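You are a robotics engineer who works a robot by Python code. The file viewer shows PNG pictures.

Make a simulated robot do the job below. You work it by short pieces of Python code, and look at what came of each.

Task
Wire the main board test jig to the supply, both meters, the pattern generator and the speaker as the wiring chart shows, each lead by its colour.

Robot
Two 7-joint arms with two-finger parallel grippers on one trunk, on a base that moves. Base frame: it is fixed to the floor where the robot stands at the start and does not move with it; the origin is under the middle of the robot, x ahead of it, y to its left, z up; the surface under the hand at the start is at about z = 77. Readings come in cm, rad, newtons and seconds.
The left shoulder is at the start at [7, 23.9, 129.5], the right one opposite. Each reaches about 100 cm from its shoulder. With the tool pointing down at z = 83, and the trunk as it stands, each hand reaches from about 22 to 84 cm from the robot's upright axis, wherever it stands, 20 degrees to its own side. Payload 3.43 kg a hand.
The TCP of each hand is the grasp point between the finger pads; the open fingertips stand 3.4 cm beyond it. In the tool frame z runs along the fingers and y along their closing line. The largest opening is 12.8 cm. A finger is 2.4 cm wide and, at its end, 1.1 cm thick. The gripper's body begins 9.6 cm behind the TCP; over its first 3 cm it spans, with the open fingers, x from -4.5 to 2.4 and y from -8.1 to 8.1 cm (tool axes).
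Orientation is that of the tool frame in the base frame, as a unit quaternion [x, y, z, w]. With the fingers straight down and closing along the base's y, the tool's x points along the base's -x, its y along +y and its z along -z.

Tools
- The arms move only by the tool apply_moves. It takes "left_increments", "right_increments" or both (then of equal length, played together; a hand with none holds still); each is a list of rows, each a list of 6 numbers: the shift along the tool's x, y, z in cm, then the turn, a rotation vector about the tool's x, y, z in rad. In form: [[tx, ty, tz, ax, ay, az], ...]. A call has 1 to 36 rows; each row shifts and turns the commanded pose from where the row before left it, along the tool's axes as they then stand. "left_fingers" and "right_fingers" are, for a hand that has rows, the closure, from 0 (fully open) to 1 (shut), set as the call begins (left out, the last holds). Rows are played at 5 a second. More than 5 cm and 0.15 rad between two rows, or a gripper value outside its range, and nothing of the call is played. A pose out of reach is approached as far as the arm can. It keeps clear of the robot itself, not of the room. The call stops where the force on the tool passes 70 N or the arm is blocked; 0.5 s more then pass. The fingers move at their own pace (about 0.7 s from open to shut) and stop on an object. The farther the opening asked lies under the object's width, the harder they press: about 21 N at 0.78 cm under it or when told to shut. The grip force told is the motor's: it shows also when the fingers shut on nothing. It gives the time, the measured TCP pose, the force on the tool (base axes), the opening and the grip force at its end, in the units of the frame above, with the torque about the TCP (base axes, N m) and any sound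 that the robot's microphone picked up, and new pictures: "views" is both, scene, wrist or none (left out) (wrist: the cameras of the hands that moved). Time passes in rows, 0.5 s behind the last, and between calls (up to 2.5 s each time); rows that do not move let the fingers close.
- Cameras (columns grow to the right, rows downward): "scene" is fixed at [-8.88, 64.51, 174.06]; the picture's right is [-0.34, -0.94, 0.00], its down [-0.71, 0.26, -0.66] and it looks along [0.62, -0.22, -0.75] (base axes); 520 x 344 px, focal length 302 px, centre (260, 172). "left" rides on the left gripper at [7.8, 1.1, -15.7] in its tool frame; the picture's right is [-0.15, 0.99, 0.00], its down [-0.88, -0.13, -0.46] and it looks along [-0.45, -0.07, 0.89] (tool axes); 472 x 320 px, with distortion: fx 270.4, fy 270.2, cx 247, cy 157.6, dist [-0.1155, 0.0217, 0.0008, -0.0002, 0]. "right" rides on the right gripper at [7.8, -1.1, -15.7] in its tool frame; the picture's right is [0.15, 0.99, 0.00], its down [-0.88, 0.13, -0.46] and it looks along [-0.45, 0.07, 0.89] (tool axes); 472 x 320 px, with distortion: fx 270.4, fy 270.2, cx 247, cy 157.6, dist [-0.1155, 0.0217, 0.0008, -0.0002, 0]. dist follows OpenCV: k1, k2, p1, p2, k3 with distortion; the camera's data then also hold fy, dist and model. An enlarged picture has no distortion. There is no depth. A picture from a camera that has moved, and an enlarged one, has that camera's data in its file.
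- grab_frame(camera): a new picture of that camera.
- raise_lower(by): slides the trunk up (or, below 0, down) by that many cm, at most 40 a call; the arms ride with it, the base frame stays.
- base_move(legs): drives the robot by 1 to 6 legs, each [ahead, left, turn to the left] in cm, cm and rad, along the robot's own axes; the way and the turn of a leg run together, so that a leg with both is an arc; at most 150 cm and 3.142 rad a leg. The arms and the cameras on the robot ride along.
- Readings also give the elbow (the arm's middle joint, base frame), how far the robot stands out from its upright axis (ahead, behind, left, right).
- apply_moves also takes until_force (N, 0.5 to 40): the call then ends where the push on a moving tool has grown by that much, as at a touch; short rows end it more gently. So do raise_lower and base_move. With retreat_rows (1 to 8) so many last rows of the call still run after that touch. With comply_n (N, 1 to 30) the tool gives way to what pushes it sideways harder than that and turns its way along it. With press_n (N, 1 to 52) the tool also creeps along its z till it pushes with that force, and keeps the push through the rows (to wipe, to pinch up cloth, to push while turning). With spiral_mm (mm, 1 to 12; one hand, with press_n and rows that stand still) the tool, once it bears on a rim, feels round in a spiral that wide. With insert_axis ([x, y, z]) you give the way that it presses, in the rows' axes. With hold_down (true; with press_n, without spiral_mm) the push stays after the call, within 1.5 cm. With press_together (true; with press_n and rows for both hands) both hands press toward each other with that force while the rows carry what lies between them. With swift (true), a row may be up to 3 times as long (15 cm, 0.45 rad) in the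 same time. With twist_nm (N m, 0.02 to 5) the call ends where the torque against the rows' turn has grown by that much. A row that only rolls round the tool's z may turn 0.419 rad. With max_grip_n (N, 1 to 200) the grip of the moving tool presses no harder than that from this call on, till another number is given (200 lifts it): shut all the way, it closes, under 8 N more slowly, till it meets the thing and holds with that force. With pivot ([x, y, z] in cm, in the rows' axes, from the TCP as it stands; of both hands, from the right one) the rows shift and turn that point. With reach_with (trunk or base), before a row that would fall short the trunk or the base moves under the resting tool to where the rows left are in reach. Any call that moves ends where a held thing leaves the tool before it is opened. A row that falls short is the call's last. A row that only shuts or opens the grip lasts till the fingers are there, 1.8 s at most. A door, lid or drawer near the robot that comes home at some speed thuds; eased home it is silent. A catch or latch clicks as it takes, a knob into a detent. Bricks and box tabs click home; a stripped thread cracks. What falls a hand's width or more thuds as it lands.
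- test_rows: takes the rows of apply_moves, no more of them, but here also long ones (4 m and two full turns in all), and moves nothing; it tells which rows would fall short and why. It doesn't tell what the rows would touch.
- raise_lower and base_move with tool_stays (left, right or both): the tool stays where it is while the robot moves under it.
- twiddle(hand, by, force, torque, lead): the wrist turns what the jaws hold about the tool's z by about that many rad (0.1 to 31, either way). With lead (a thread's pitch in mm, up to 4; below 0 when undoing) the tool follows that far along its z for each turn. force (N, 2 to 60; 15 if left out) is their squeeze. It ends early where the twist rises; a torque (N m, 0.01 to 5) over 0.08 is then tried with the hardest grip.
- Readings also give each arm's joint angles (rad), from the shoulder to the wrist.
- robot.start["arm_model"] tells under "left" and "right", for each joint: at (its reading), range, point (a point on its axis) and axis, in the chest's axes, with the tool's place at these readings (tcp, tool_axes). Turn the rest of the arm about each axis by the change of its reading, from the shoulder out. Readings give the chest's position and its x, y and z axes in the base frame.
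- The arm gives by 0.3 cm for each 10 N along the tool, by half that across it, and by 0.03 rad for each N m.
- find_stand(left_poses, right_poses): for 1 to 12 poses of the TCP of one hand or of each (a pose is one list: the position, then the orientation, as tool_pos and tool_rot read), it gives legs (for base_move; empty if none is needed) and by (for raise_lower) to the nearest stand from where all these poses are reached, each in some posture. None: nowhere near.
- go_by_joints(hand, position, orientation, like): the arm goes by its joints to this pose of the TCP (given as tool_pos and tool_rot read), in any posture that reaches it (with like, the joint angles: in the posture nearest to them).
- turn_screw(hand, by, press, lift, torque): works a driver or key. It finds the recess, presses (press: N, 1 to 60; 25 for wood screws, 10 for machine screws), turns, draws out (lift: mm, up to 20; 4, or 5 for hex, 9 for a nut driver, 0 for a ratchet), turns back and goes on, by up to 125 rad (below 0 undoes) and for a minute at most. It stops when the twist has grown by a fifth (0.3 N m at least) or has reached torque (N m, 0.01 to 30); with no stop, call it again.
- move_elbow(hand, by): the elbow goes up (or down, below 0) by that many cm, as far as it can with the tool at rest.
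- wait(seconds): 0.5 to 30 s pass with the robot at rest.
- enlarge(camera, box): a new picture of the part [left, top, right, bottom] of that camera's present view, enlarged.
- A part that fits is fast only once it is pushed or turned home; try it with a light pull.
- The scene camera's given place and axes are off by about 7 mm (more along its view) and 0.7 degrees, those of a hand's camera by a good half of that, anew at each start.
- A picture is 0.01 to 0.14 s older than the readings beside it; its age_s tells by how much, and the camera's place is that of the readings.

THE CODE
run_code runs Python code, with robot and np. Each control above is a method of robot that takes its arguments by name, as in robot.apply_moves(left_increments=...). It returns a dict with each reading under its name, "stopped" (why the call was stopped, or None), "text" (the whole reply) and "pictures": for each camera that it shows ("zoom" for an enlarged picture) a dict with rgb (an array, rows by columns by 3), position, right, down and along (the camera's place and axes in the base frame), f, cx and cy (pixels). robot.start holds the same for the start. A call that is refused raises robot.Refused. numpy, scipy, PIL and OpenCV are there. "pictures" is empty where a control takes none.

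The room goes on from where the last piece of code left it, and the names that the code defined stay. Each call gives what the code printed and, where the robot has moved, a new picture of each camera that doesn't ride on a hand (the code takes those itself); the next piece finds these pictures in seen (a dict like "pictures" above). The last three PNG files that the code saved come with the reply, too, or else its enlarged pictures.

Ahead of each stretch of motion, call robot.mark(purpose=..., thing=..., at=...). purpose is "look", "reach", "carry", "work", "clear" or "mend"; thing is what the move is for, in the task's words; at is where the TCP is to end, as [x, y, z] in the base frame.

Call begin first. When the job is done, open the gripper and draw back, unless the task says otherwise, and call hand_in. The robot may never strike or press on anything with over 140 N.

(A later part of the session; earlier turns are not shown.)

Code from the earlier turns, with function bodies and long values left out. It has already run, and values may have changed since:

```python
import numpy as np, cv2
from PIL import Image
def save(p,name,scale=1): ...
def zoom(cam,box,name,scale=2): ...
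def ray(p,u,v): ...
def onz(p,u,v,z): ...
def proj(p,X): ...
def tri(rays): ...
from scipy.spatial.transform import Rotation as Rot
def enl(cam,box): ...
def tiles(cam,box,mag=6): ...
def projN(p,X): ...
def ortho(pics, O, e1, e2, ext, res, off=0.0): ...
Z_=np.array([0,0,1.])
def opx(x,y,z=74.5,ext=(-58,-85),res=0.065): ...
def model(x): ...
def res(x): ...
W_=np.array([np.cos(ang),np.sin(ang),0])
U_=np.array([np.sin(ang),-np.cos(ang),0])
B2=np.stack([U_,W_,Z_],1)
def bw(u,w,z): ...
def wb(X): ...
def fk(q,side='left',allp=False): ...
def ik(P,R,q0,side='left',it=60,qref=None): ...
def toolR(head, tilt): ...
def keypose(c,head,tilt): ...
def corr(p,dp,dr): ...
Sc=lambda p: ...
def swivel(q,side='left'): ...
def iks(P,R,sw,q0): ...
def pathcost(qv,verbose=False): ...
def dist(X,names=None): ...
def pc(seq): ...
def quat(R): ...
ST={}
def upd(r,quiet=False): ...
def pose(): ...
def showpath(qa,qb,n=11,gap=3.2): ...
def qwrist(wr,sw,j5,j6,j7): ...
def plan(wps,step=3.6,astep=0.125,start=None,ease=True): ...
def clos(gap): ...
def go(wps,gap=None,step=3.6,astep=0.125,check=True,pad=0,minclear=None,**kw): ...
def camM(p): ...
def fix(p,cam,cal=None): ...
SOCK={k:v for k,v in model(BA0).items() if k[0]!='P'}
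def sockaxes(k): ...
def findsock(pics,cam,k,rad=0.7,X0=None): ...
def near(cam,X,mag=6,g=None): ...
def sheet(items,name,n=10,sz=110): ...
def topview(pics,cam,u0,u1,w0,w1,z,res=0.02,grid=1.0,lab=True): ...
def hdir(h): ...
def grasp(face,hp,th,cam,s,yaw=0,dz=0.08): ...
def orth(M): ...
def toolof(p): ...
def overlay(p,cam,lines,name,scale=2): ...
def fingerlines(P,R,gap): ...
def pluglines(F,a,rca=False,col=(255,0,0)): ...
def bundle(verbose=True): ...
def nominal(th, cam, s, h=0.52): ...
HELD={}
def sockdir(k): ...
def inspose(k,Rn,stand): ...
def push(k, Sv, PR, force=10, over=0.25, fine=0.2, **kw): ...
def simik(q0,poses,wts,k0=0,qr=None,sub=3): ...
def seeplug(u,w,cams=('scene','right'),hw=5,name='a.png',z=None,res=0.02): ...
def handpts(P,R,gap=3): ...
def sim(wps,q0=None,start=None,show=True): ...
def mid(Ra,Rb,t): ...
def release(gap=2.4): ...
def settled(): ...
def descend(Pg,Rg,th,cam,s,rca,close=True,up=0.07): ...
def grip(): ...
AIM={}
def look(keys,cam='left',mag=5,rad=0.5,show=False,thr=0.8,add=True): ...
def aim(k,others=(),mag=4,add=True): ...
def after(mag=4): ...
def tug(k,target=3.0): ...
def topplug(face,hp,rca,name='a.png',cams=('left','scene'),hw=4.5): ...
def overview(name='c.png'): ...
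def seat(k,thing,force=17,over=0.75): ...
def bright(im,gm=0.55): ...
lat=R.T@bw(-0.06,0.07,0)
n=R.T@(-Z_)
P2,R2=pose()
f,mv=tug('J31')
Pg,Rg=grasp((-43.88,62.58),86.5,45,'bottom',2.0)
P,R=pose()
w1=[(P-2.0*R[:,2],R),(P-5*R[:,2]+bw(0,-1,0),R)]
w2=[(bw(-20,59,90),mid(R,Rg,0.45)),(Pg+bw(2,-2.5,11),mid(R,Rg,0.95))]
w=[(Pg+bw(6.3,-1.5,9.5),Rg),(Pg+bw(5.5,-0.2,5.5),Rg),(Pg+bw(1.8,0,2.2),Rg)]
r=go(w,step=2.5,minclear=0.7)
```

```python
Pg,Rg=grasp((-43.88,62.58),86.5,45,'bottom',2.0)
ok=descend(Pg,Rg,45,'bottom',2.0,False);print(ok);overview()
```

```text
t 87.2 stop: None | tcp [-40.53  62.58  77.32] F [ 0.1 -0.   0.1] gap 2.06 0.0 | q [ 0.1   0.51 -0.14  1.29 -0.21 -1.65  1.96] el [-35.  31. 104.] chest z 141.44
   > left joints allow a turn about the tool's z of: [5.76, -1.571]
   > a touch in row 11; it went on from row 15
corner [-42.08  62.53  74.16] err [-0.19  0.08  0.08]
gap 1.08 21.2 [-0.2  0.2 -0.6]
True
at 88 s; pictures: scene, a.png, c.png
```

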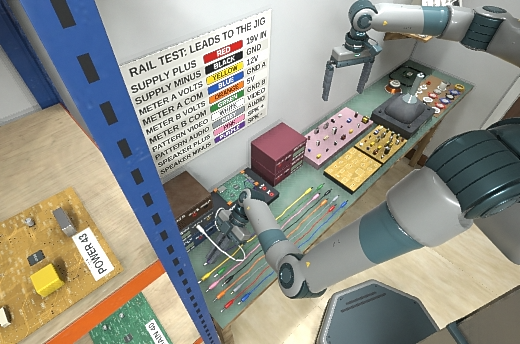

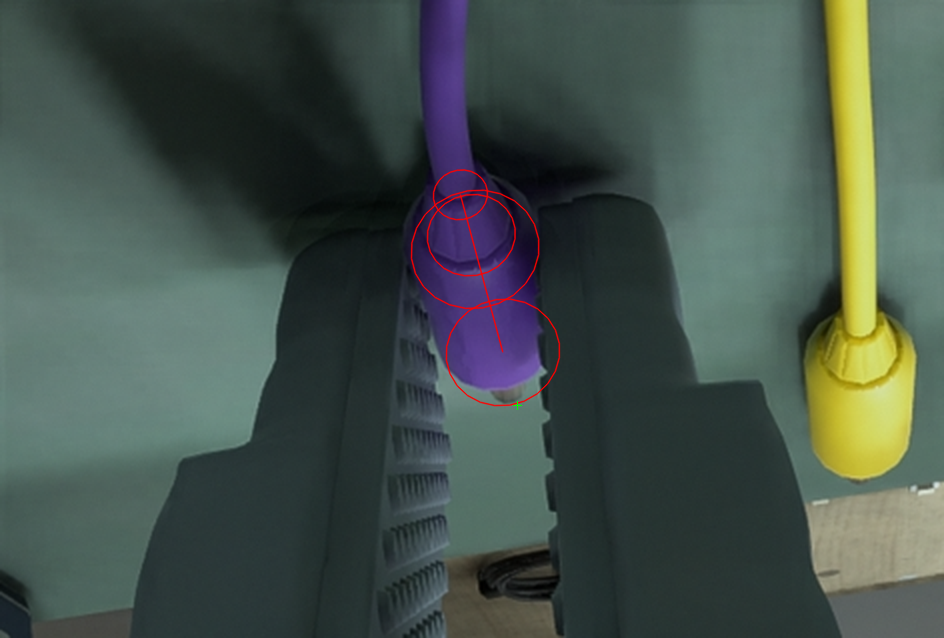

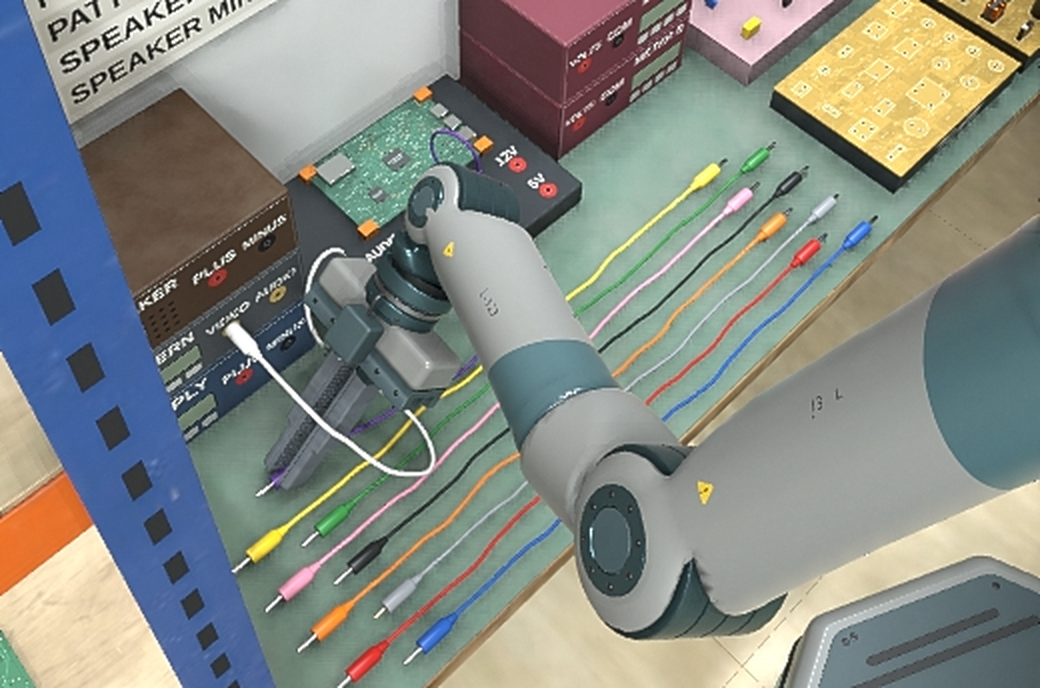

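```python
F,a=nominal(45,'bottom',1.82,0.44);HELD.update(F=F,a=a)
P,R=toolof(HELD['pic']);overlay(HELD['pic'],'left',pluglines(P+R@F,R@a),'a.png')
P,R=pose()
for roll in (0,20):
    Rn=Rot.from_rotvec(W_*np.radians(roll)).as_matrix()@toolR(180,-45);Pi,Ri=inspose('L12',Rn,3.0);print(wb(Ri[:,2]))
    w=[(P+bw(1.5,0,2),R),(P+bw(7.5,-1,8),R),(Pi+bw(2,-2,-2),mid(R,Ri,0.55)),(Pi,Ri)]
    q_,st=sim(w);print(wb(fk(q_,allp=True)[2][[3,5]]))
```

```text
[ 0.     0.707 -0.707]
sim rows 17 q [-0.63  1.23 -0.02  2.05  0.08 -0.83  1.44] sw [44, 40, 50, 63, 81, 101] 105 limit margin 0.06 j 6 |j6|min 0.83 forearm-rack 6.9 other 13.1 hand 1.7 lstack
[[-58.253  27.448 127.879]
 [-35.837  47.424 112.31 ]]
[-0.242  0.707 -0.664]
sim rows 17 q [-0.27  1.19 -0.4   2.09 -0.02 -1.24  1.26] sw [44, 40, 50, 62, 76, 95] 99 limit margin 0.05 j 6 |j6|min 1.24 forearm-rack 6.8 other 13.1 hand 1.7 lstack
[[-55.61   30.971 124.328]
 [-29.169  47.424 111.133]]
at 88 s; pictures: a.png
```

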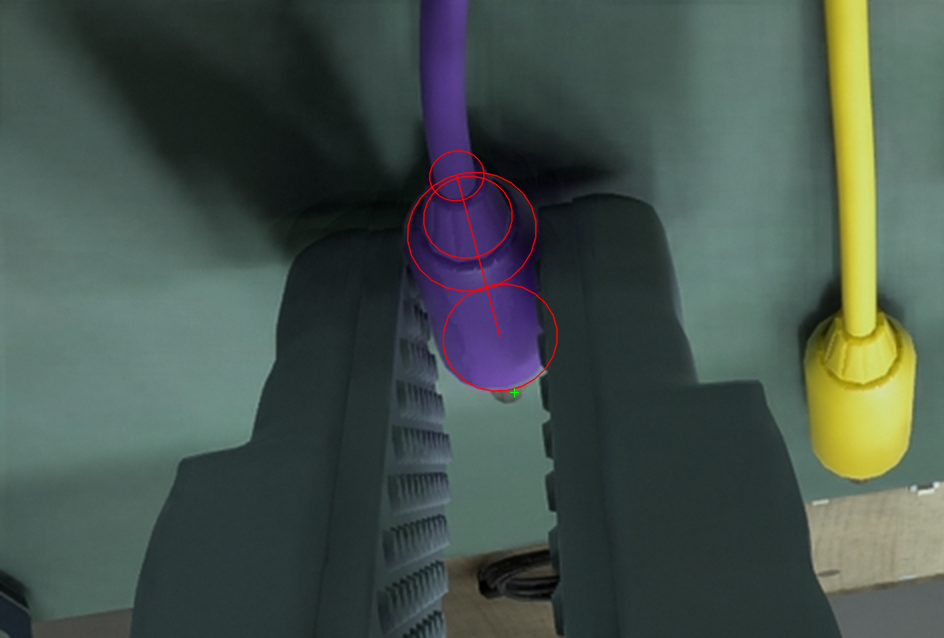

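```python
Rn=toolR(180,-45);Pi,Ri=inspose('L12',Rn,3.0)
robot.mark(purpose='carry',thing='purple lead to speaker MINUS',at=inspose('L12',Rn,0)[0].round(1).tolist())
r=go([(P+bw(1.5,0,2),R),(P+bw(7.5,-1,8),R)],step=3)
qn=np.array(ST['left_joint angles']);Pn,Rn2=fk(qn);qt,_=iks(Pn,Rn2,12,qn);dz=fk(qt,allp=True)[2][3][2]-fk(qn,allp=True)[2][3][2];print(dz,qt)
r=upd(robot.move_elbow(hand='left',by=float(dz)));print(swivel(ST['left_joint angles']))
P,R=pose();w=[(Pi+bw(2,-2,-2),mid(R,Ri,0.55)),(Pi,Ri)];q_,st=sim(w);overview()
```

```text
t 89.3 stop: None | tcp [-33.04  61.36  85.26] F [ 0.3  0.5 -0.2] gap 1.08 21.3 | q [ 0.11  0.48 -0.17  1.58 -0.24 -1.96  1.92] el [-34.  31. 103.] chest z 141.41
   > left joints allow a turn about the tool's z of: [5.76, -1.745]
   rows 5 clear 1.7 lstack err [-0.03 -0.25 -0.11] 0.0 swivel 39
-3.6175333467573267 [ 0.117  0.184  0.197  1.58  -0.643 -1.799  1.572]
t 90.7 stop: None | tcp [-32.99  61.36  85.29] F [-0.3  0.7  0.6] gap 1.08 20.5 | q [ 0.11  0.23  0.15  1.58 -0.59 -1.83  1.62] el [-25.  27. 100.] chest z 141.44
16.040793379061796
sim rows 13 q [-0.55  0.86  0.24  2.05  0.29 -0.91  0.85] sw [18, 24, 32, 42, 53, 66, 76] 76 limit margin 0.19 j 6 |j6|min 0.91 forearm-rack 12.0 other 20.5 hand 3.1 lstack
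at 91 s; pictures: scene, c.png
```

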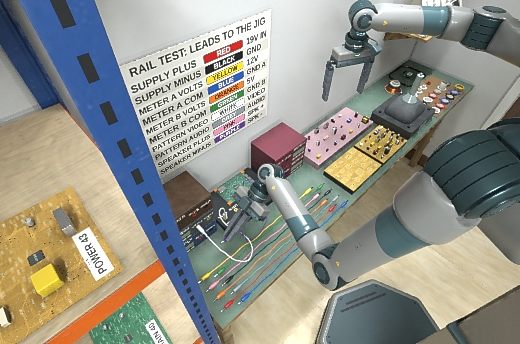

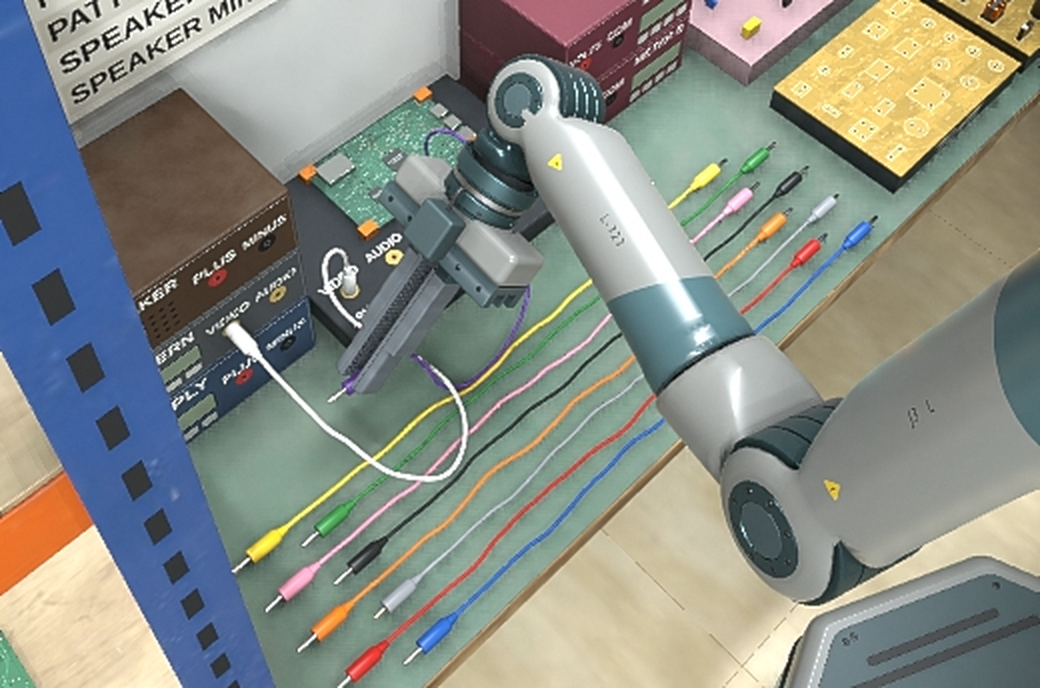

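```python
r=go(w,minclear=0.7)
g=aim('L12',['L02','L11']);overview()
```

```text
t 94.0 stop: None | tcp [-35.72  64.25  95.86] F [-0.9  0.1  0.1] gap 1.08 21.0 | q [-0.56  0.84  0.25  2.07  0.29 -0.93  0.84] el [-53.  19. 116.] chest z 141.5
   > left joints allow a turn about the tool's z of: [4.887, -5.585]
   rows 13 clear 3.1 lstack err [0.12 0.13 0.24] 0.26 swivel 75
L12 0.45 [-0.   -0.    0.01] | L02 0.98 [ 0.02  0.   -0.01] | L11 0.81 [-0.02 -0.    0.04] | 
offset [-0.   -0.    0.02] lat [-0.07  0.   -0.19] dist 2.71 axis [-0.002  1.     0.003]
at 94 s; pictures: scene, a.png, c.png
```

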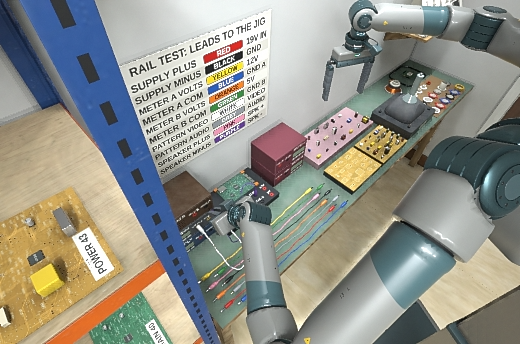

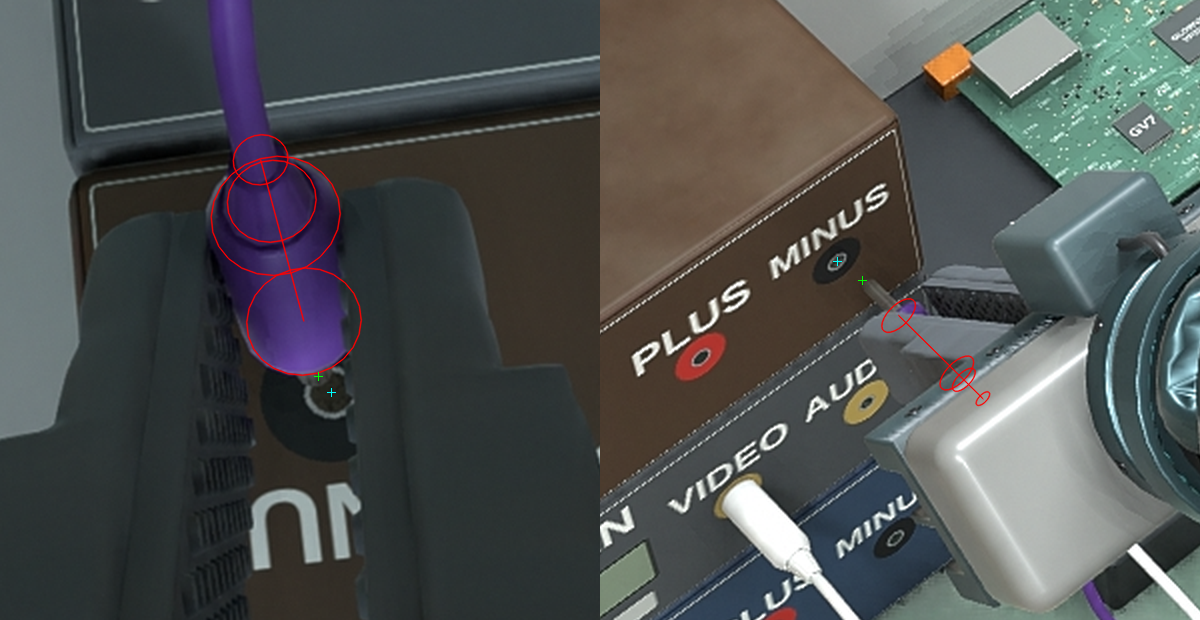

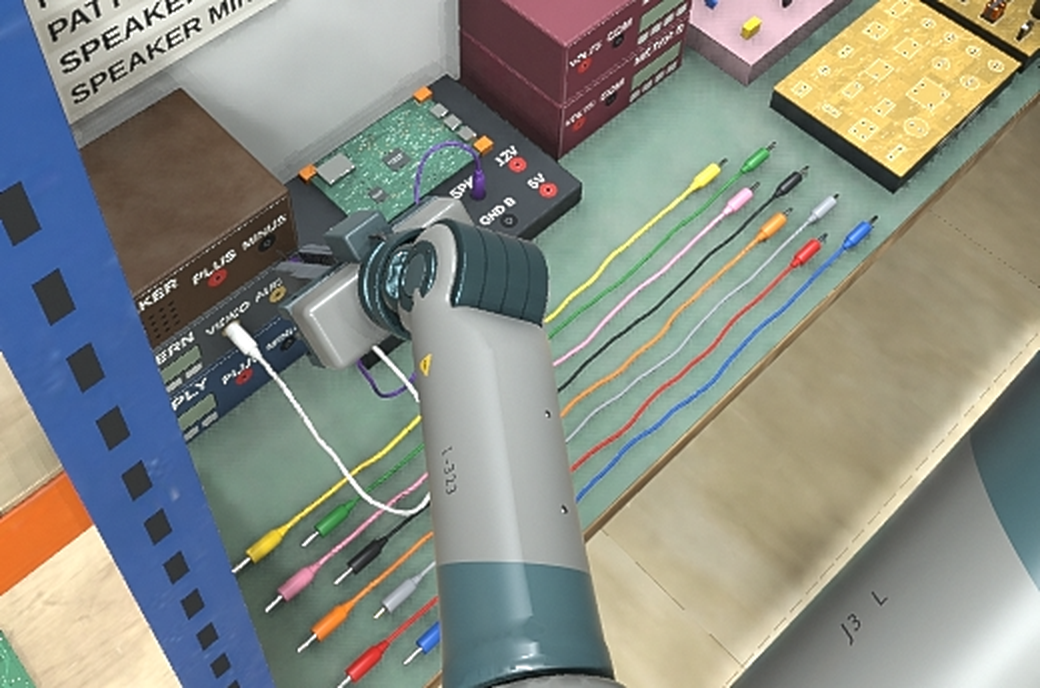

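```python
AIM['S']=AIM['S']+bw(-0.04,0,0)
seat('L12','purple plug into speaker MINUS',force=22)
```

```text
lateral [-0.11  0.   -0.19] to go 2.71
t 97.4 stop: None | tcp [-35.92  67.22  95.57] F [  0.4 -11.1   3.9] gap 1.08 20.9 | q [-0.46  0.88  0.2   1.99  0.33 -0.92  0.82] el [-53.  21. 116.] chest z 141.49
   > left joints allow a turn about the tool's z of: [4.887, -5.411]
   > heard: snap
left to go -0.11 lat [ 0.04 -0.    0.06] torque [-0.108 -0.094 -0.07 ]
tug: pull 7.2 moved -0.03 []
SEATED
at 98 s; pictures: scene, a.png
```

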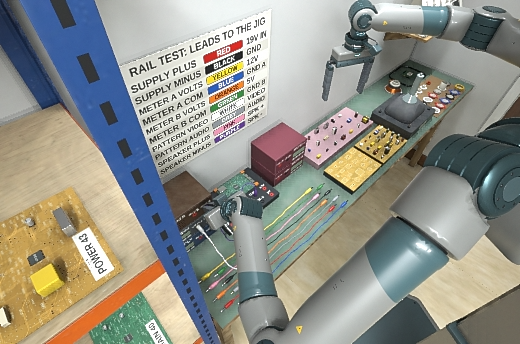

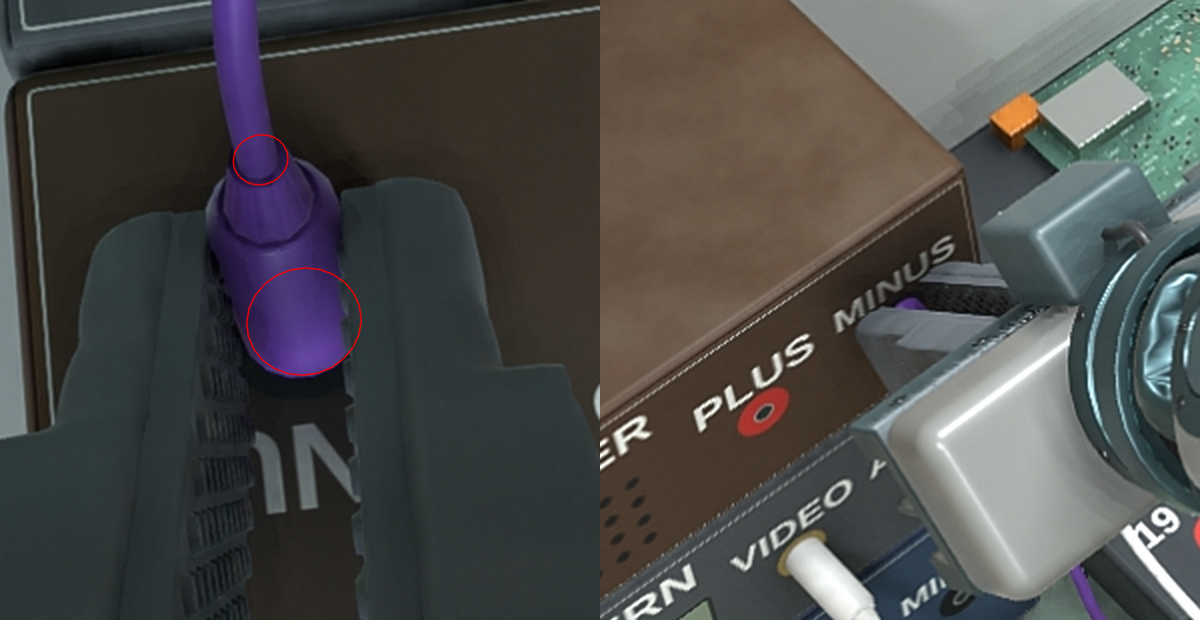

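```python
def tug(k,target=2.5):
    n=sockdir(k);P,R=pose();Fp=-np.array(ST['left_force'])@n;d=(Fp+target)/(17.5 if k[0]=='J' else 21.0);m=max(2,int(np.ceil(d/0.3)))
    r=upd(robot.apply_moves(left_increments=[[*(R.T@(-n*d/m)),0,0,0]]*m),quiet=True)
    P2,_=pose();f=np.array(r['left_force'])@n;mv=(P2-P)@n
    print('tug: pull',round(f,1),'moved',round(mv,2),[l for l in r['text'].split('\n') if 'heard' in l]);return f,mv
Pg,Rg=grasp((-48.88,59.08),90,55,'top',1.8)
P,R=pose()
w1=[(P-2.0*R[:,2],R),(P-4.5*R[:,2]+bw(0,-1,0),R)]
w2=[(bw(-38,57,98),mid(R,Rg,0.5)),(Pg+bw(0,-2,14),Rg)]
q_,st=sim(w1+w2);sim([(Pg,Rg)],q_,st)
robot.mark(purpose='clear',thing='purple plug in speaker MINUS',at=w1[-1][0].round(1).tolist())
release();r=go(w1)
sim(w2);overview()
```

```text
sim rows 21 q [ 0.24  1.06 -0.84  1.71  0.42 -1.97 -0.59] sw [75, 89, 102, 92, 89, 93] 93 limit margin 0.03 j 6 |j6|min 0.93 forearm-rack 3.3 other 16.8 hand 1.5 lstack
sim rows 5 q [ 0.29  0.81 -0.93  1.2   0.28 -1.68 -0.64] sw [92, 92, 91, 90, 90] 90 limit margin 0.07 j 6 |j6|min 1.68 forearm-rack 7.8 other 13.2 hand 4.9 lstack
t 101.5 stop: None | tcp [-35.85  62.57  98.74] F [-0.1  0.2  1.1] gap 2.45 0.0 | q [-0.62  0.84  0.33  2.16  0.3  -0.98  0.84] el [-54.  17. 117.] chest z 141.38
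   > left joints allow a turn about the tool's z of: [4.887, -5.585]
   rows 3 clear 1.1 lstack err [ 0.1  -0.41  0.07] 0.5 swivel 76
sim rows 19 q [ 0.24  1.06 -0.83  1.71  0.42 -1.98 -0.6 ] sw [78, 90, 101, 95, 89, 89, 93] 93 limit margin 0.03 j 6 |j6|min 1.02 forearm-rack 3.5 other 16.8 hand 5.2 lstack
at 102 s; pictures: scene, c.png
```

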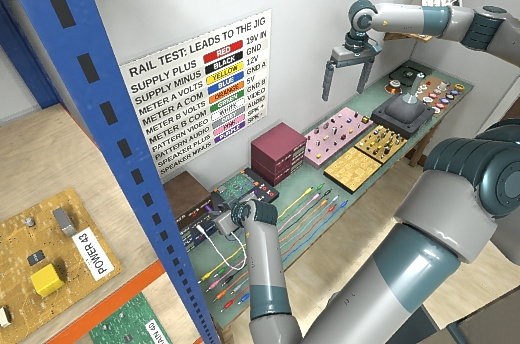

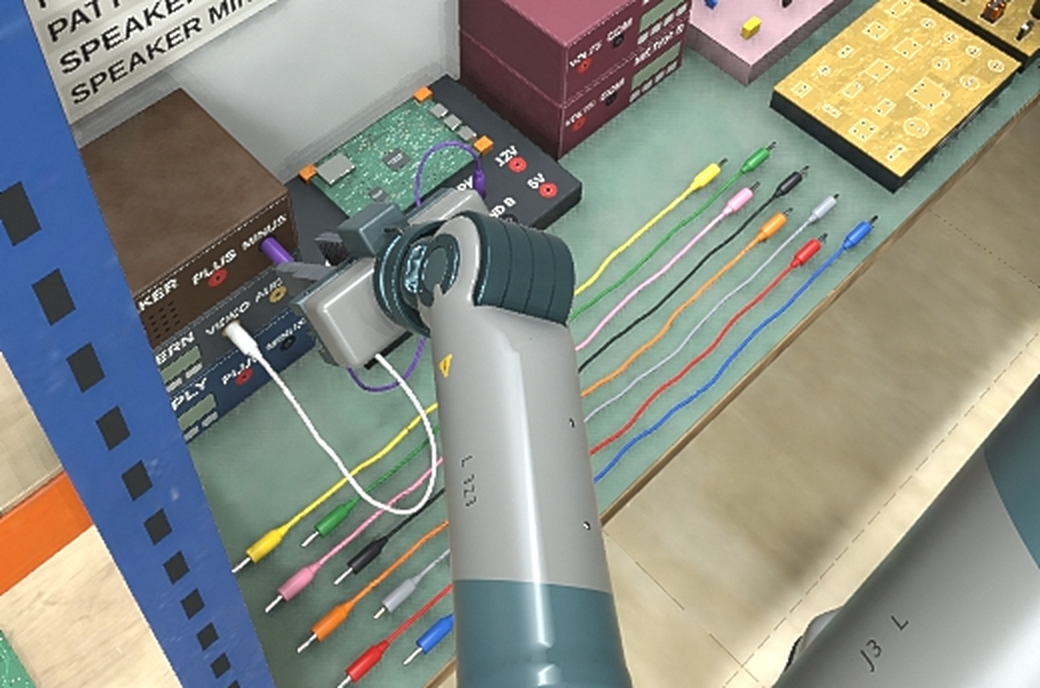

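```python
def held(th,cam,s,h=0.5):
    F,a=nominal(th,cam,s,h);return dict(F=F,a=a,rca=False,th=th,cam=cam,s=s)
def ins_for(k,Rn,stand,H):
    old=dict(HELD);HELD.update(H);out=inspose(k,Rn,stand);HELD.update(old);return out
def chain(seq,q0=None,st=None):
    q_=np.array(ST['left_joint angles']) if q0 is None else q0;st=pose() if st is None else st
    for nm,(P,R),h in seq:
        Pm=(st[0]+P)/2;Pm=wb(Pm);Pm[1]=min(Pm[1],58);Pm[2]=max(Pm[2]+3,h)
        print(f'{nm:8s}',end=' ');q_,st=sim([(B2@Pm,mid(st[1],R,0.5)),(P,R)],q_,st)
    return q_,st
Hb=held(45,'bottom',2.0);Ht=held(55,'top',1.8)
seq=[('yelR',grasp((7.82,59.08),270,45,'bottom',2.0),90),('M01',ins_for('M01',toolR(180,-45),0,Hb),85),('yelL',grasp((-48.88,59.08),90,55,'top',1.8),92),('12V',ins_for('J41',toolR(150,-35),0,Ht),90),
('grnR',grasp((13.02,57.03),270,45,'bottom',2.0),88),('M10',ins_for('M10',toolR(180,-45),0,Hb),82),('grnL',grasp((-43.72,57.03),90,55,'top',1.8),92),('GNDB',ins_for('J30',toolR(150,-35),0,Ht),90)]
chain(seq);pass
```

```text
yelR     sim rows 14 q [ 0.52  0.73 -1.2   1.34  1.73 -0.48 -1.16] sw [77, 82, 86, 88, 88, 91, 88] 85 limit margin 0.34 j 4 |j6|min 0.33 forearm-rack 7.7 other 15.7 hand 4.9 meters
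M01      sim rows 14 q [ 0.12  0.24 -0.36  1.81 -0.3  -1.29  0.84] sw [88, 81, 66, 53, 41, 31, 22] 21 limit margin 0.55 j 4 |j6|min 0.31 forearm-rack 15.2 other 17.1 hand 0.4 meters
yelL     sim rows 19 q [ 0.26  0.79 -0.85  1.21  0.23 -1.69 -0.68] sw [23, 35, 46, 57, 68, 79, 87] 87 limit margin 0.05 j 6 |j6|min 1.36 forearm-rack 11.3 other 13.2 hand 1.5 meters
12V      sim rows 16 q [ 0.07  0.45 -0.19  1.59  0.41 -0.97  0.09] sw [85, 77, 68, 59, 48, 38] 38 limit margin 0.16 j 6 |j6|min 0.97 forearm-rack 9.6 other 13.6 hand 0.1 jig
grnR     sim rows 11 q [ 0.26  0.49 -0.64  1.37  1.24 -0.81 -1.05] sw [40, 43, 47, 50, 51, 51] 51 limit margin 0.58 j 4 |j6|min 0.81 forearm-rack 19.7 other 14.7 hand 1.4 jig
M10      sim rows 14 q [ 0.09 -0.25  0.12  1.51 -0.56 -0.84  0.44] sw [50, 44, 32, 18, 4, -9, -19] -22 limit margin 0.15 j 2 |j6|min 0.75 forearm-rack 24.3 other 16.0 hand 0.4 meters
grnL     sim rows 19 q [ 0.07  0.51 -0.3   1.29 -0.26 -1.79 -0.98] sw [-19, -8, 3, 14, 27, 41, 51] 51 limit margin -0.08 j 6 |j6|min 0.95 forearm-rack 22.5 other 16.0 hand 1.1 meters
GNDB     sim rows 16 q [ 0.01 -0.01  0.48  1.71  0.33 -1.21 -0.62] sw [49, 39, 28, 17, 7, -1] -1 limit margin -0.02 j 6 |j6|min 1.21 forearm-rack 21.8 other 18.0 hand 0.1 jig
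at 102 s; pictures: none, as the robot has not moved
```

```python
Pg,Rg=grasp((7.82,59.08+0.3),270,45,'bottom',2.0)
P,R=pose()
for wa in ([(bw(-24,55,96),mid(R,Rg,0.15)),(bw(-8,56,90),mid(R,Rg,0.7)),(Pg+bw(-2.5,0,5.5),Rg),(Pg+bw(-1.2,0,2.3),Rg)],
           [(bw(-24,55,96),mid(R,Rg,0.5)),(bw(-8,56,90),mid(R,Rg,0.9)),(Pg+bw(-2.5,0,5.5),Rg),(Pg+bw(-1.2,0,2.3),Rg)],
           [(bw(-22,56,94),mid(R,Rg,0.0)),(bw(-6,56,88),mid(R,Rg,0.5)),(Pg+bw(-2.5,0,5.5),Rg),(Pg+bw(-1.2,0,2.3),Rg)]):
    sim(wa)
```

```text
sim rows 17 q [ 0.48  0.77 -1.1   1.41  1.65 -0.54 -1.09] sw [75, 74, 79, 86, 90, 84] 83 limit margin 0.2 j 4 |j6|min 0.44 forearm-rack 6.7 other 16.8 hand 4.6 meters
sim rows 17 q [ 0.47  0.77 -1.09  1.41  1.64 -0.54 -1.09] sw [79, 95, 108, 108, 95, 84] 83 limit margin 0.27 j 1 |j6|min 0.28 forearm-rack 3.0 other 16.8 hand 4.6 meters
sim rows 19 q [ 0.54  0.79 -1.22  1.41  1.72 -0.47 -1.1 ] sw [73, 60, 56, 63, 76, 92, 88] 88 limit margin 0.22 j 4 |j6|min 0.37 forearm-rack 10.4 other 16.8 hand 4.6 meters
at 102 s; pictures: none, as the robot has not moved
```

```python
robot.mark(purpose='reach',thing="yellow lead's right plug",at=Pg.round(1).tolist())
r=go(wa,gap=2.0,minclear=0.7)
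topplug((7.82,59.08),270,False,cams=('left','right'));overview()
```

```text
t 105.9 stop: None | tcp [ 3.2  59.36 79.5 ] F [-0.3 -0.6  0.1] gap 1.96 0.0 | q [ 0.52  0.79 -1.2   1.43  1.69 -0.48 -1.08] el [-38.  43. 114.] chest z 141.57
   > left joints allow a turn about the tool's z of: [1.92, -4.887]
   rows 19 clear 4.6 meters err [ 0.14 -0.02 -0.13] 0.26 swivel 87
at 106 s; pictures: scene, a.png, c.png
```

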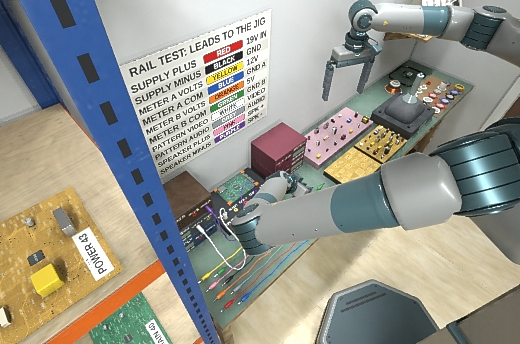

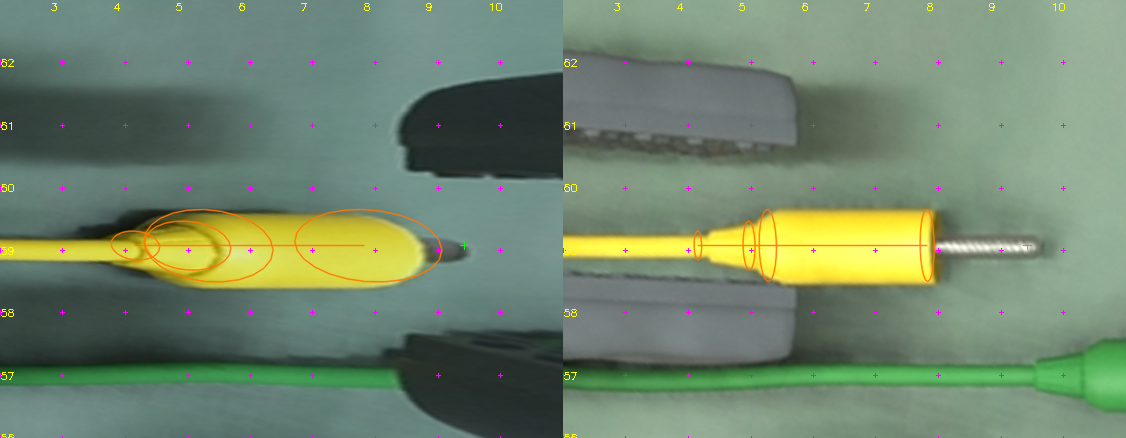

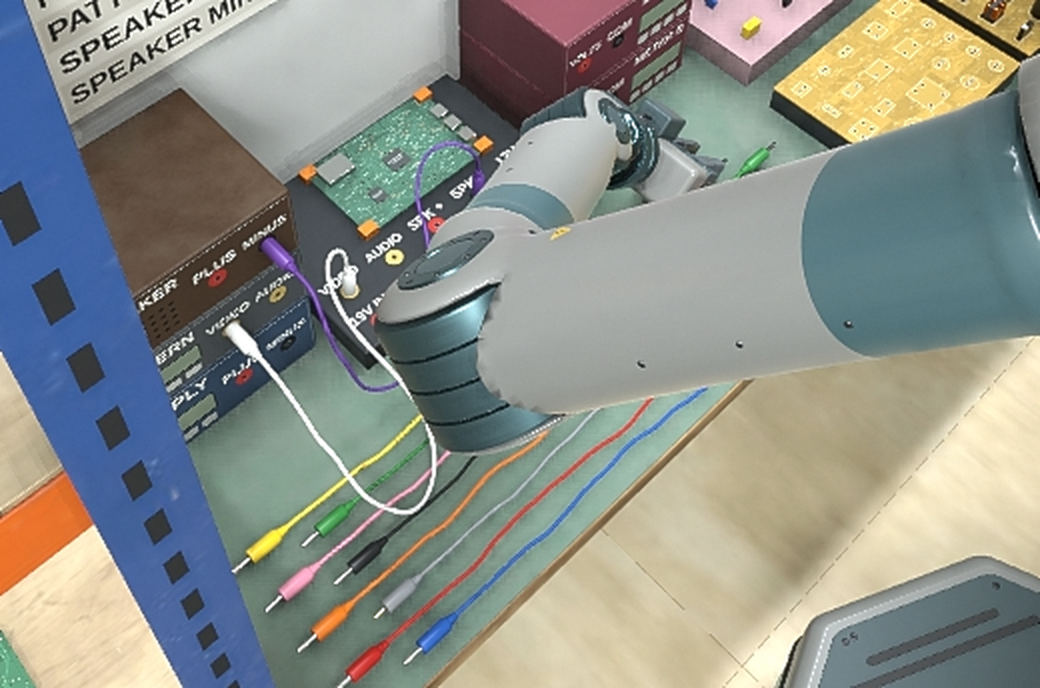

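```python
Pg,Rg=grasp((7.88,59.0+0.3),270,45,'bottom',2.05)
ok=descend(Pg,Rg,45,'bottom',2.05,False);print(ok)
```

```text
t 109.8 stop: None | tcp [ 4.21 59.34 77.33] F [ 0.3  0.7 -0.1] gap 1.96 0.0 | q [ 0.51  0.74 -1.18  1.35  1.71 -0.48 -1.15] el [-36.  43. 113.] chest z 141.57
   > left joints allow a turn about the tool's z of: [1.745, -4.887]
   > a touch in row 12; it went on from row 14
corner [ 5.72 59.42 74.13] err [-0.11  0.13  0.05]
gap 1.05 20.9 [-0.5 -0.2  0.1]
True
at 110 s; pictures: scene, a.png
```

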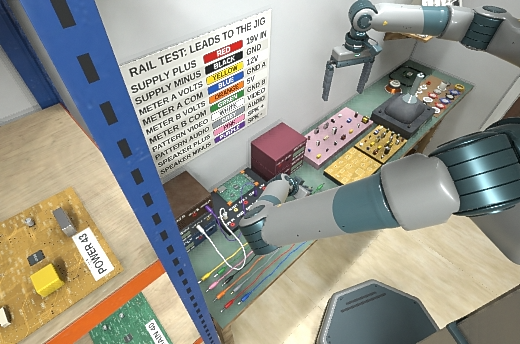

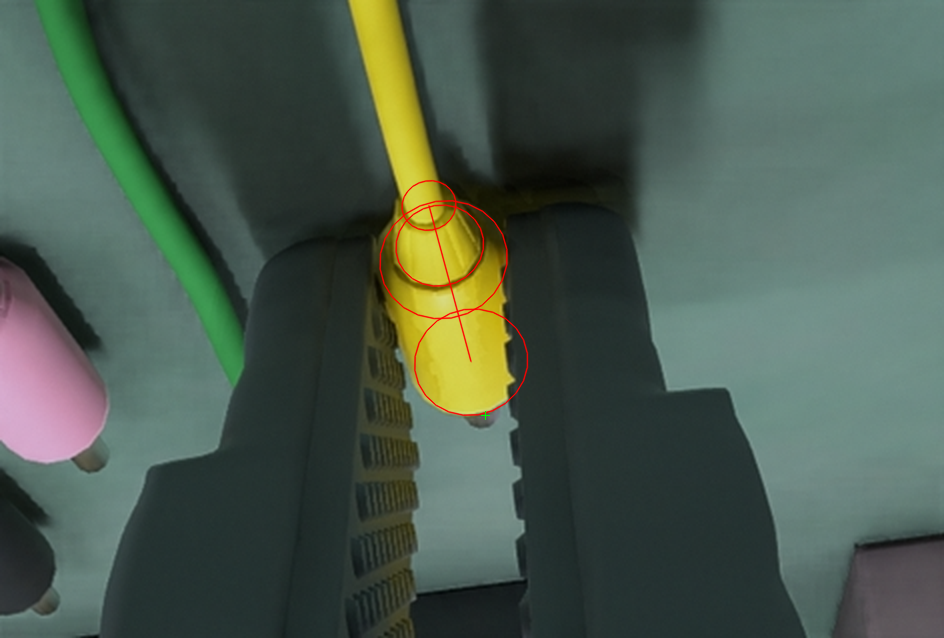

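```python
HELD['F']=HELD['F']+[0,-0.04,0]
P,R=pose();Rn=toolR(180,-45);Pi,Ri=inspose('M01',Rn,3.0)
robot.mark(purpose='carry',thing='yellow lead to meter A VOLTS',at=inspose('M01',Rn,0)[0].round(1).tolist())
w=[(P+bw(-0.5,0,3),R),(Pi+bw(0.5,-2.5,-2),mid(R,Ri,0.65)),(Pi,Ri)]
sim(w);r=go(w,minclear=0.7)
g=aim('M01',['M11','M00','M10']);overview()
```

```text
sim rows 15 q [ 0.06  0.24 -0.38  1.88 -0.34 -1.31  0.86] sw [86, 83, 63, 44, 27] 20 limit margin 0.59 j 4 |j6|min 0.36 forearm-rack 14.4 other 16.2 hand 3.5 meters
t 113.9 stop: None | tcp [-0.09 63.64 89.19] F [ 0.4 -0.5 -0.3] gap 1.05 21.0 | q [ 0.05  0.24 -0.39  1.9  -0.34 -1.33  0.87] el [-25.  24. 100.] chest z 141.56
   > left joints allow a turn about the tool's z of: [5.585, -1.222]
   rows 15 clear 3.5 meters err [-0.04 -0.14  0.14] 0.12 swivel 20
M01 0.71 [ 0.02 -0.    0.12] | M11 0.94 [-0.01 -0.    0.12] | M00 0.98 [-0.   -0.    0.18] | M10 0.96 [-0.03 -0.    0.18] | 
offset [-0.01 -0.    0.18] lat [-0.02  0.   -0.08] dist 3.07 axis [-0.005  1.    -0.001]
at 114 s; pictures: scene, a.png, c.png
```

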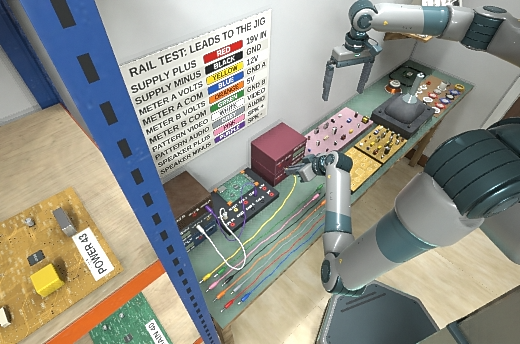

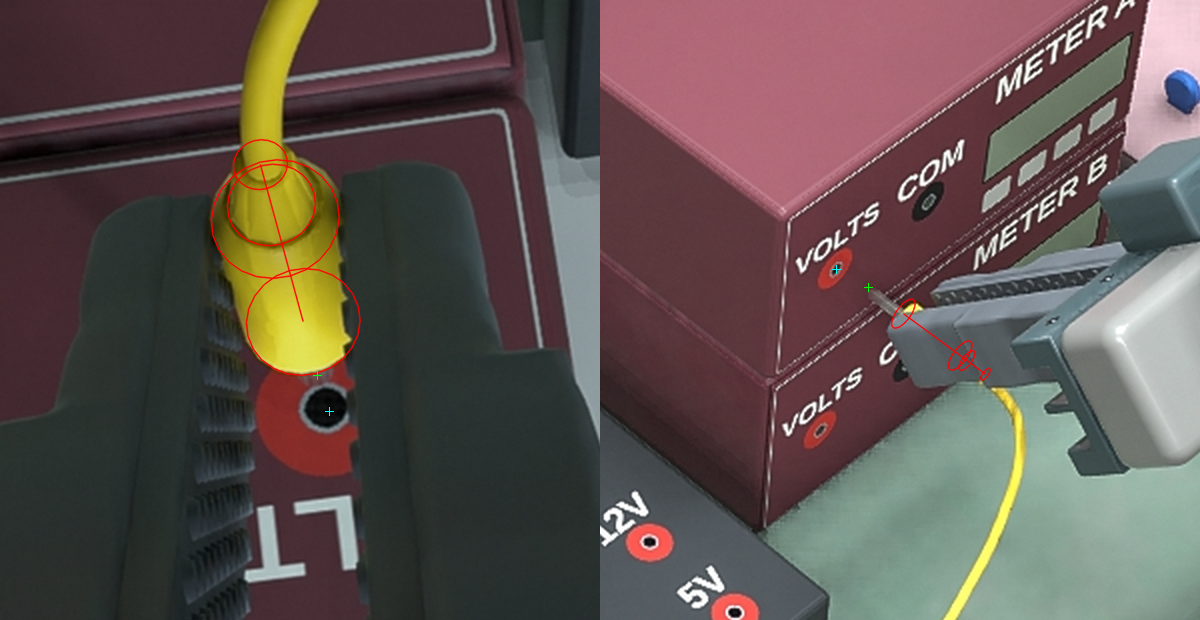

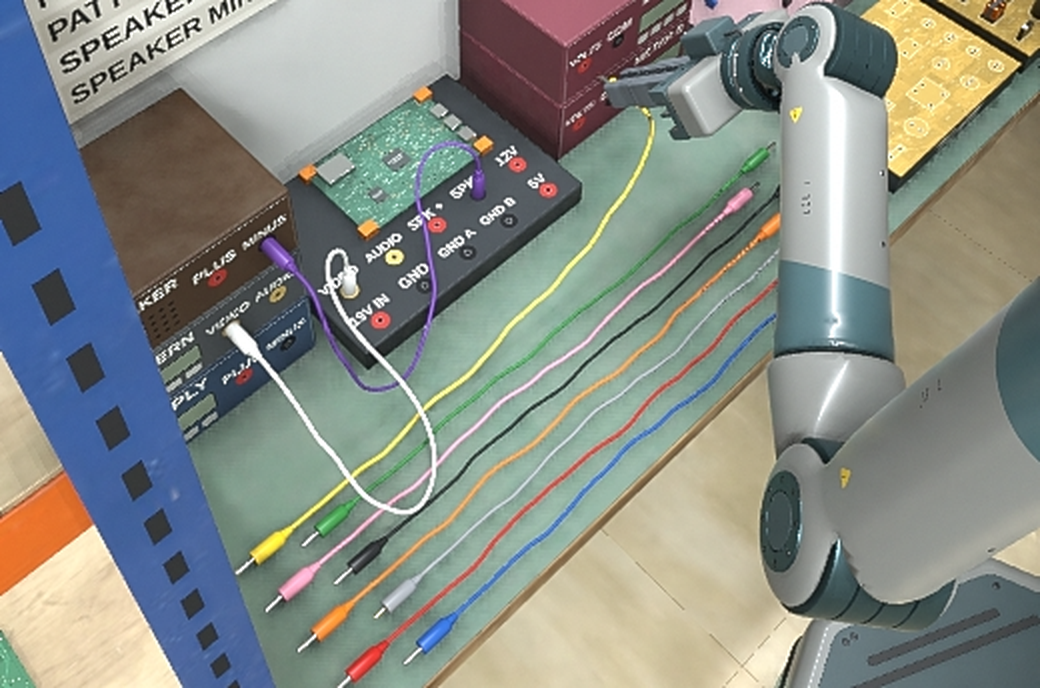

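```python
def aim(k,others=(),mag=4,add=True):
    g=look([k]+list(others),add=add);P,R=toolof(g);F=P+R@HELD['F'];a=R@HELD['a']
    good=[v for v,s_ in AIM['offs'].values() if s_>0.8];own=AIM['offs'].get(k,(0,0))
    off=np.median(good,0) if good else np.zeros(3)
    if own[1]>0.6 or (own[1]>0.4 and good and np.linalg.norm(own[0]-off)<0.1): off=own[0]
    AIM.update(k=k,S=SOCK[k]+off,PR=(P,R));n=sockdir(k);e=AIM['S']-F
    print('offset',wb(off).round(2),'lat',wb(e-(e@n)*n).round(2),'dist',round(e@n,2),'axis',wb(a).round(3))
    p=near('left',F,mag,g);L=pluglines(F,a,HELD['rca'])
    i1=overlay(p,'left',L+[([AIM['S']],(0,255,255))],None);ps=near('scene',F,6);i2=overlay(ps,'scene',L+[([SOCK[k]],(0,255,255))],None)
    AIM['p']=p;AIM['ps']=ps
    Image.fromarray(np.hstack([i1[:620,172:772],i2[30:650,220:820]])).save('a.png')
    return g
AIM['S']=SOCK['M01']+bw(0.01,0,0.12)
ok=seat('M01','yellow plug into meter A VOLTS',force=22,over=0.8)
bundle(False)
topplug((-48.4,59.0),90,False,'b.png',cams=('scene',))
```

```text
lateral [ 0.    0.   -0.14] to go 3.07
t 118.2 stop: None | tcp [-0.06 67.03 89.09] F [ -0.5 -12.6   1.8] gap 1.05 21.0 | q [ 0.12  0.25 -0.36  1.82 -0.3  -1.3   0.85] el [-24.  27. 100.] chest z 141.49
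   > left joints allow a turn about the tool's z of: [5.585, -1.222]
   > heard: snap
left to go -0.23 lat [ 0.04 -0.    0.1 ] torque [-0.181  0.037  0.   ]
tug: pull 0.5 moved -0.02 []
SEATED
cost 18.5 n 98 left [-0.08 -0.33  0.37] [-3.4  2.5  1.8] J00[-28.33  67.25  77.03] J41[-7.5  71.44 77.03] L01[-40.43  70.49  85.58] M11[ 4.6  70.43 86.37]
at 119 s; pictures: scene, a.png, b.png
```

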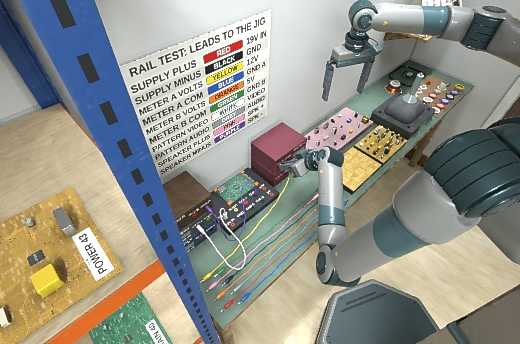

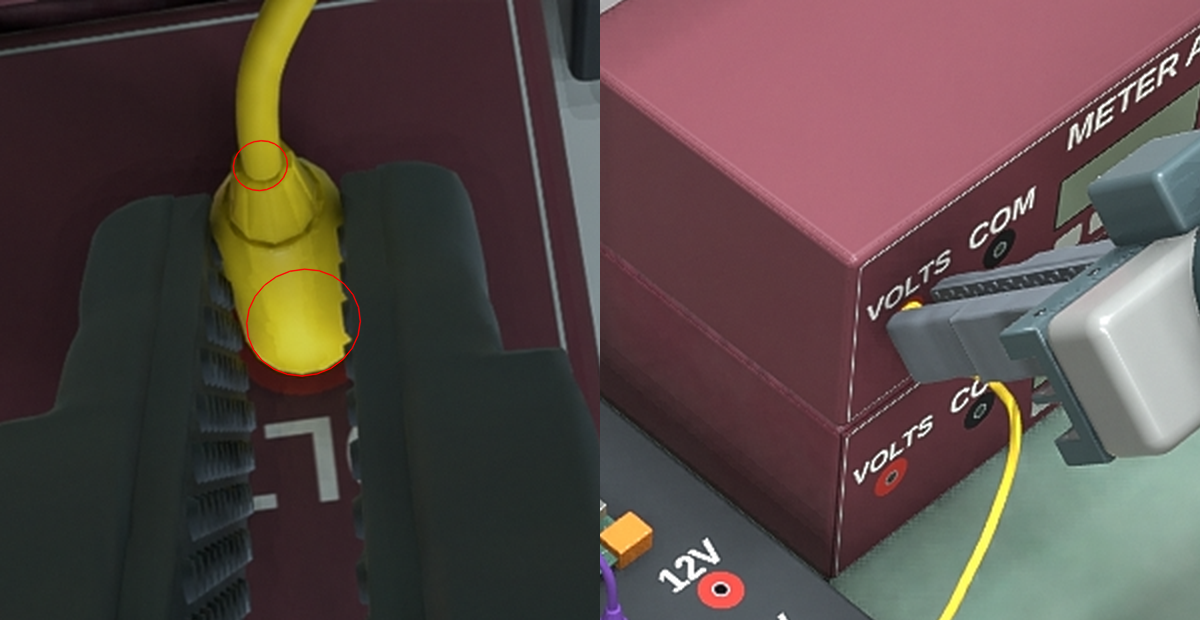

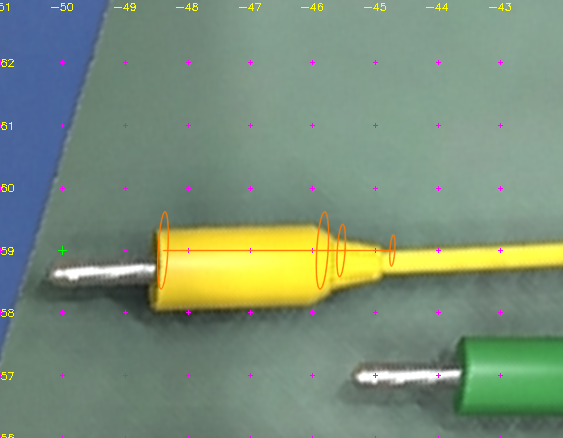

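```python
Pg,Rg=grasp((-48.52,58.69+0.25),92,55,'top',1.8)
P,R=pose()
w1=[(P-2.0*R[:,2],R),(P-4.5*R[:,2]+bw(0,-1,0),R)]
w2=[(bw(-20,57,95),mid(R,Rg,0.55)),(Pg+bw(3,-1,12),mid(R,Rg,0.97)),(Pg+bw(0.3,0,6),Rg),(Pg+bw(0.2,0,2.5),Rg)]
q_,st=sim(w1+w2);sim([(Pg,Rg)],q_,st)
robot.mark(purpose='clear',thing='yellow plug in meter A VOLTS',at=w1[-1][0].round(1).tolist())
release();r=go(w1)
q_,st=sim(w2)
```

```text
sim rows 23 q [ 0.25  0.82 -0.8   1.28  0.24 -1.77 -0.69] sw [21, 26, 38, 53, 72, 84] 84 limit margin -0.14 j 6 |j6|min 1.34 forearm-rack 9.9 other 12.9 hand 1.7 meters
sim rows 1 q [ 0.26  0.77 -0.81  1.19  0.22 -1.71 -0.69] sw [84] 84 limit margin 0.3 j 6 |j6|min 1.71 forearm-rack 15.6 other 12.8 hand 4.5 lstack
t 121.0 stop: None | tcp [ 0.08 62.93 92.14] F [ 0.  -1.2  1.7] gap 2.47 0.0 | q [ 0.06  0.24 -0.39  1.99 -0.34 -1.41  0.84] el [-25.  25. 100.] chest z 141.6
   > left joints allow a turn about the tool's z of: [5.585, -1.222]
   rows 3 clear 1.4 meters err [ 0.16  0.12 -0.07] 0.0 swivel 20
sim rows 21 q [ 0.26  0.82 -0.82  1.27  0.26 -1.76 -0.68] sw [22, 34, 46, 62, 81, 85] 85 limit margin -0.13 j 6 |j6|min 1.47 forearm-rack 9.9 other 12.9 hand 4.6 lstack
at 121 s; pictures: scene
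```

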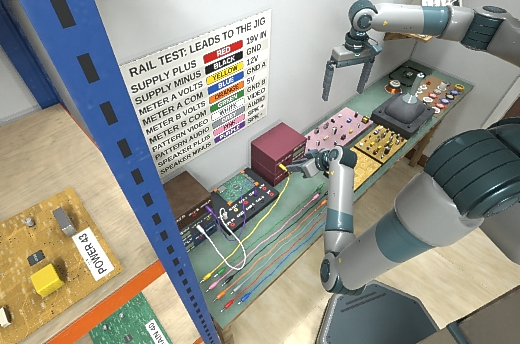

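```python
def fwd(R,deg): return Rot.from_rotvec(U_*np.radians(deg)).as_matrix()@R
P,R=pose()
for a1,a2,z1 in ((15,8,92),(22,10,91),(10,5,89)):
    w2=[(bw(-20,57,z1),fwd(mid(R,Rg,0.5),a1)),(Pg+bw(3,-0.5,11),fwd(mid(R,Rg,0.95),a2)),(Pg+bw(0.3,0,6),Rg),(Pg+bw(0.2,0,2.5),Rg)]
    print(wb(w2[0][1][:,2]));sim(w2)
```

```text
[-0.321  0.425 -0.846]
sim rows 20 q [ 0.25  0.81 -0.8   1.27  0.24 -1.76 -0.69] sw [22, 39, 57, 72, 83] 84 limit margin 0.08 j 6 |j6|min 1.45 forearm-rack 9.5 other 12.9 hand 4.6 lstack
[-0.321  0.525 -0.788]
sim rows 21 q [ 0.25  0.81 -0.79  1.27  0.24 -1.76 -0.69] sw [22, 40, 58, 72, 81, 84] 84 limit margin 0.09 j 6 |j6|min 1.44 forearm-rack 9.4 other 12.9 hand 4.6 lstack
[-0.321  0.349 -0.88 ]
sim rows 20 q [ 0.26  0.82 -0.82  1.27  0.26 -1.76 -0.68] sw [22, 39, 55, 70, 83] 85 limit margin 0.07 j 6 |j6|min 1.44 forearm-rack 9.9 other 12.9 hand 4.6 lstack
at 121 s; pictures: none, as the robot has not moved
```

```python
w2=[(bw(-20,57,92),fwd(mid(R,Rg,0.5),14)),(Pg+bw(4,-0.5,11),fwd(mid(R,Rg,0.95),6)),(Pg+bw(0.5,0,6),Rg),(Pg+bw(0.2,0,2.5),Rg)]
robot.mark(purpose='reach',thing="yellow lead's left plug",at=Pg.round(1).tolist())
sim(w2);r=go(w2,gap=2.0,minclear=0.7)
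topplug((-48.52,58.69),92,False,cams=('left','scene'));overview()
```

```text
sim rows 20 q [ 0.26  0.81 -0.81  1.27  0.25 -1.76 -0.68] sw [22, 40, 56, 70, 82] 85 limit margin 0.04 j 6 |j6|min 1.45 forearm-rack 10.3 other 12.9 hand 4.6 lstack
t 125.7 stop: None | tcp [-44.49  59.1   79.66] F [-1.   0.1 -0.1] gap 1.96 0.1 | q [ 0.24  0.83 -0.79  1.32  0.25 -1.79 -0.67] el [-42.  37. 112.] chest z 141.49
   > left joints allow a turn about the tool's z of: [2.618, -4.538]
   rows 20 clear 4.6 lstack err [-0.06  0.02  0.15] 0.14 swivel 84
at 126 s; pictures: scene, a.png, c.png
```

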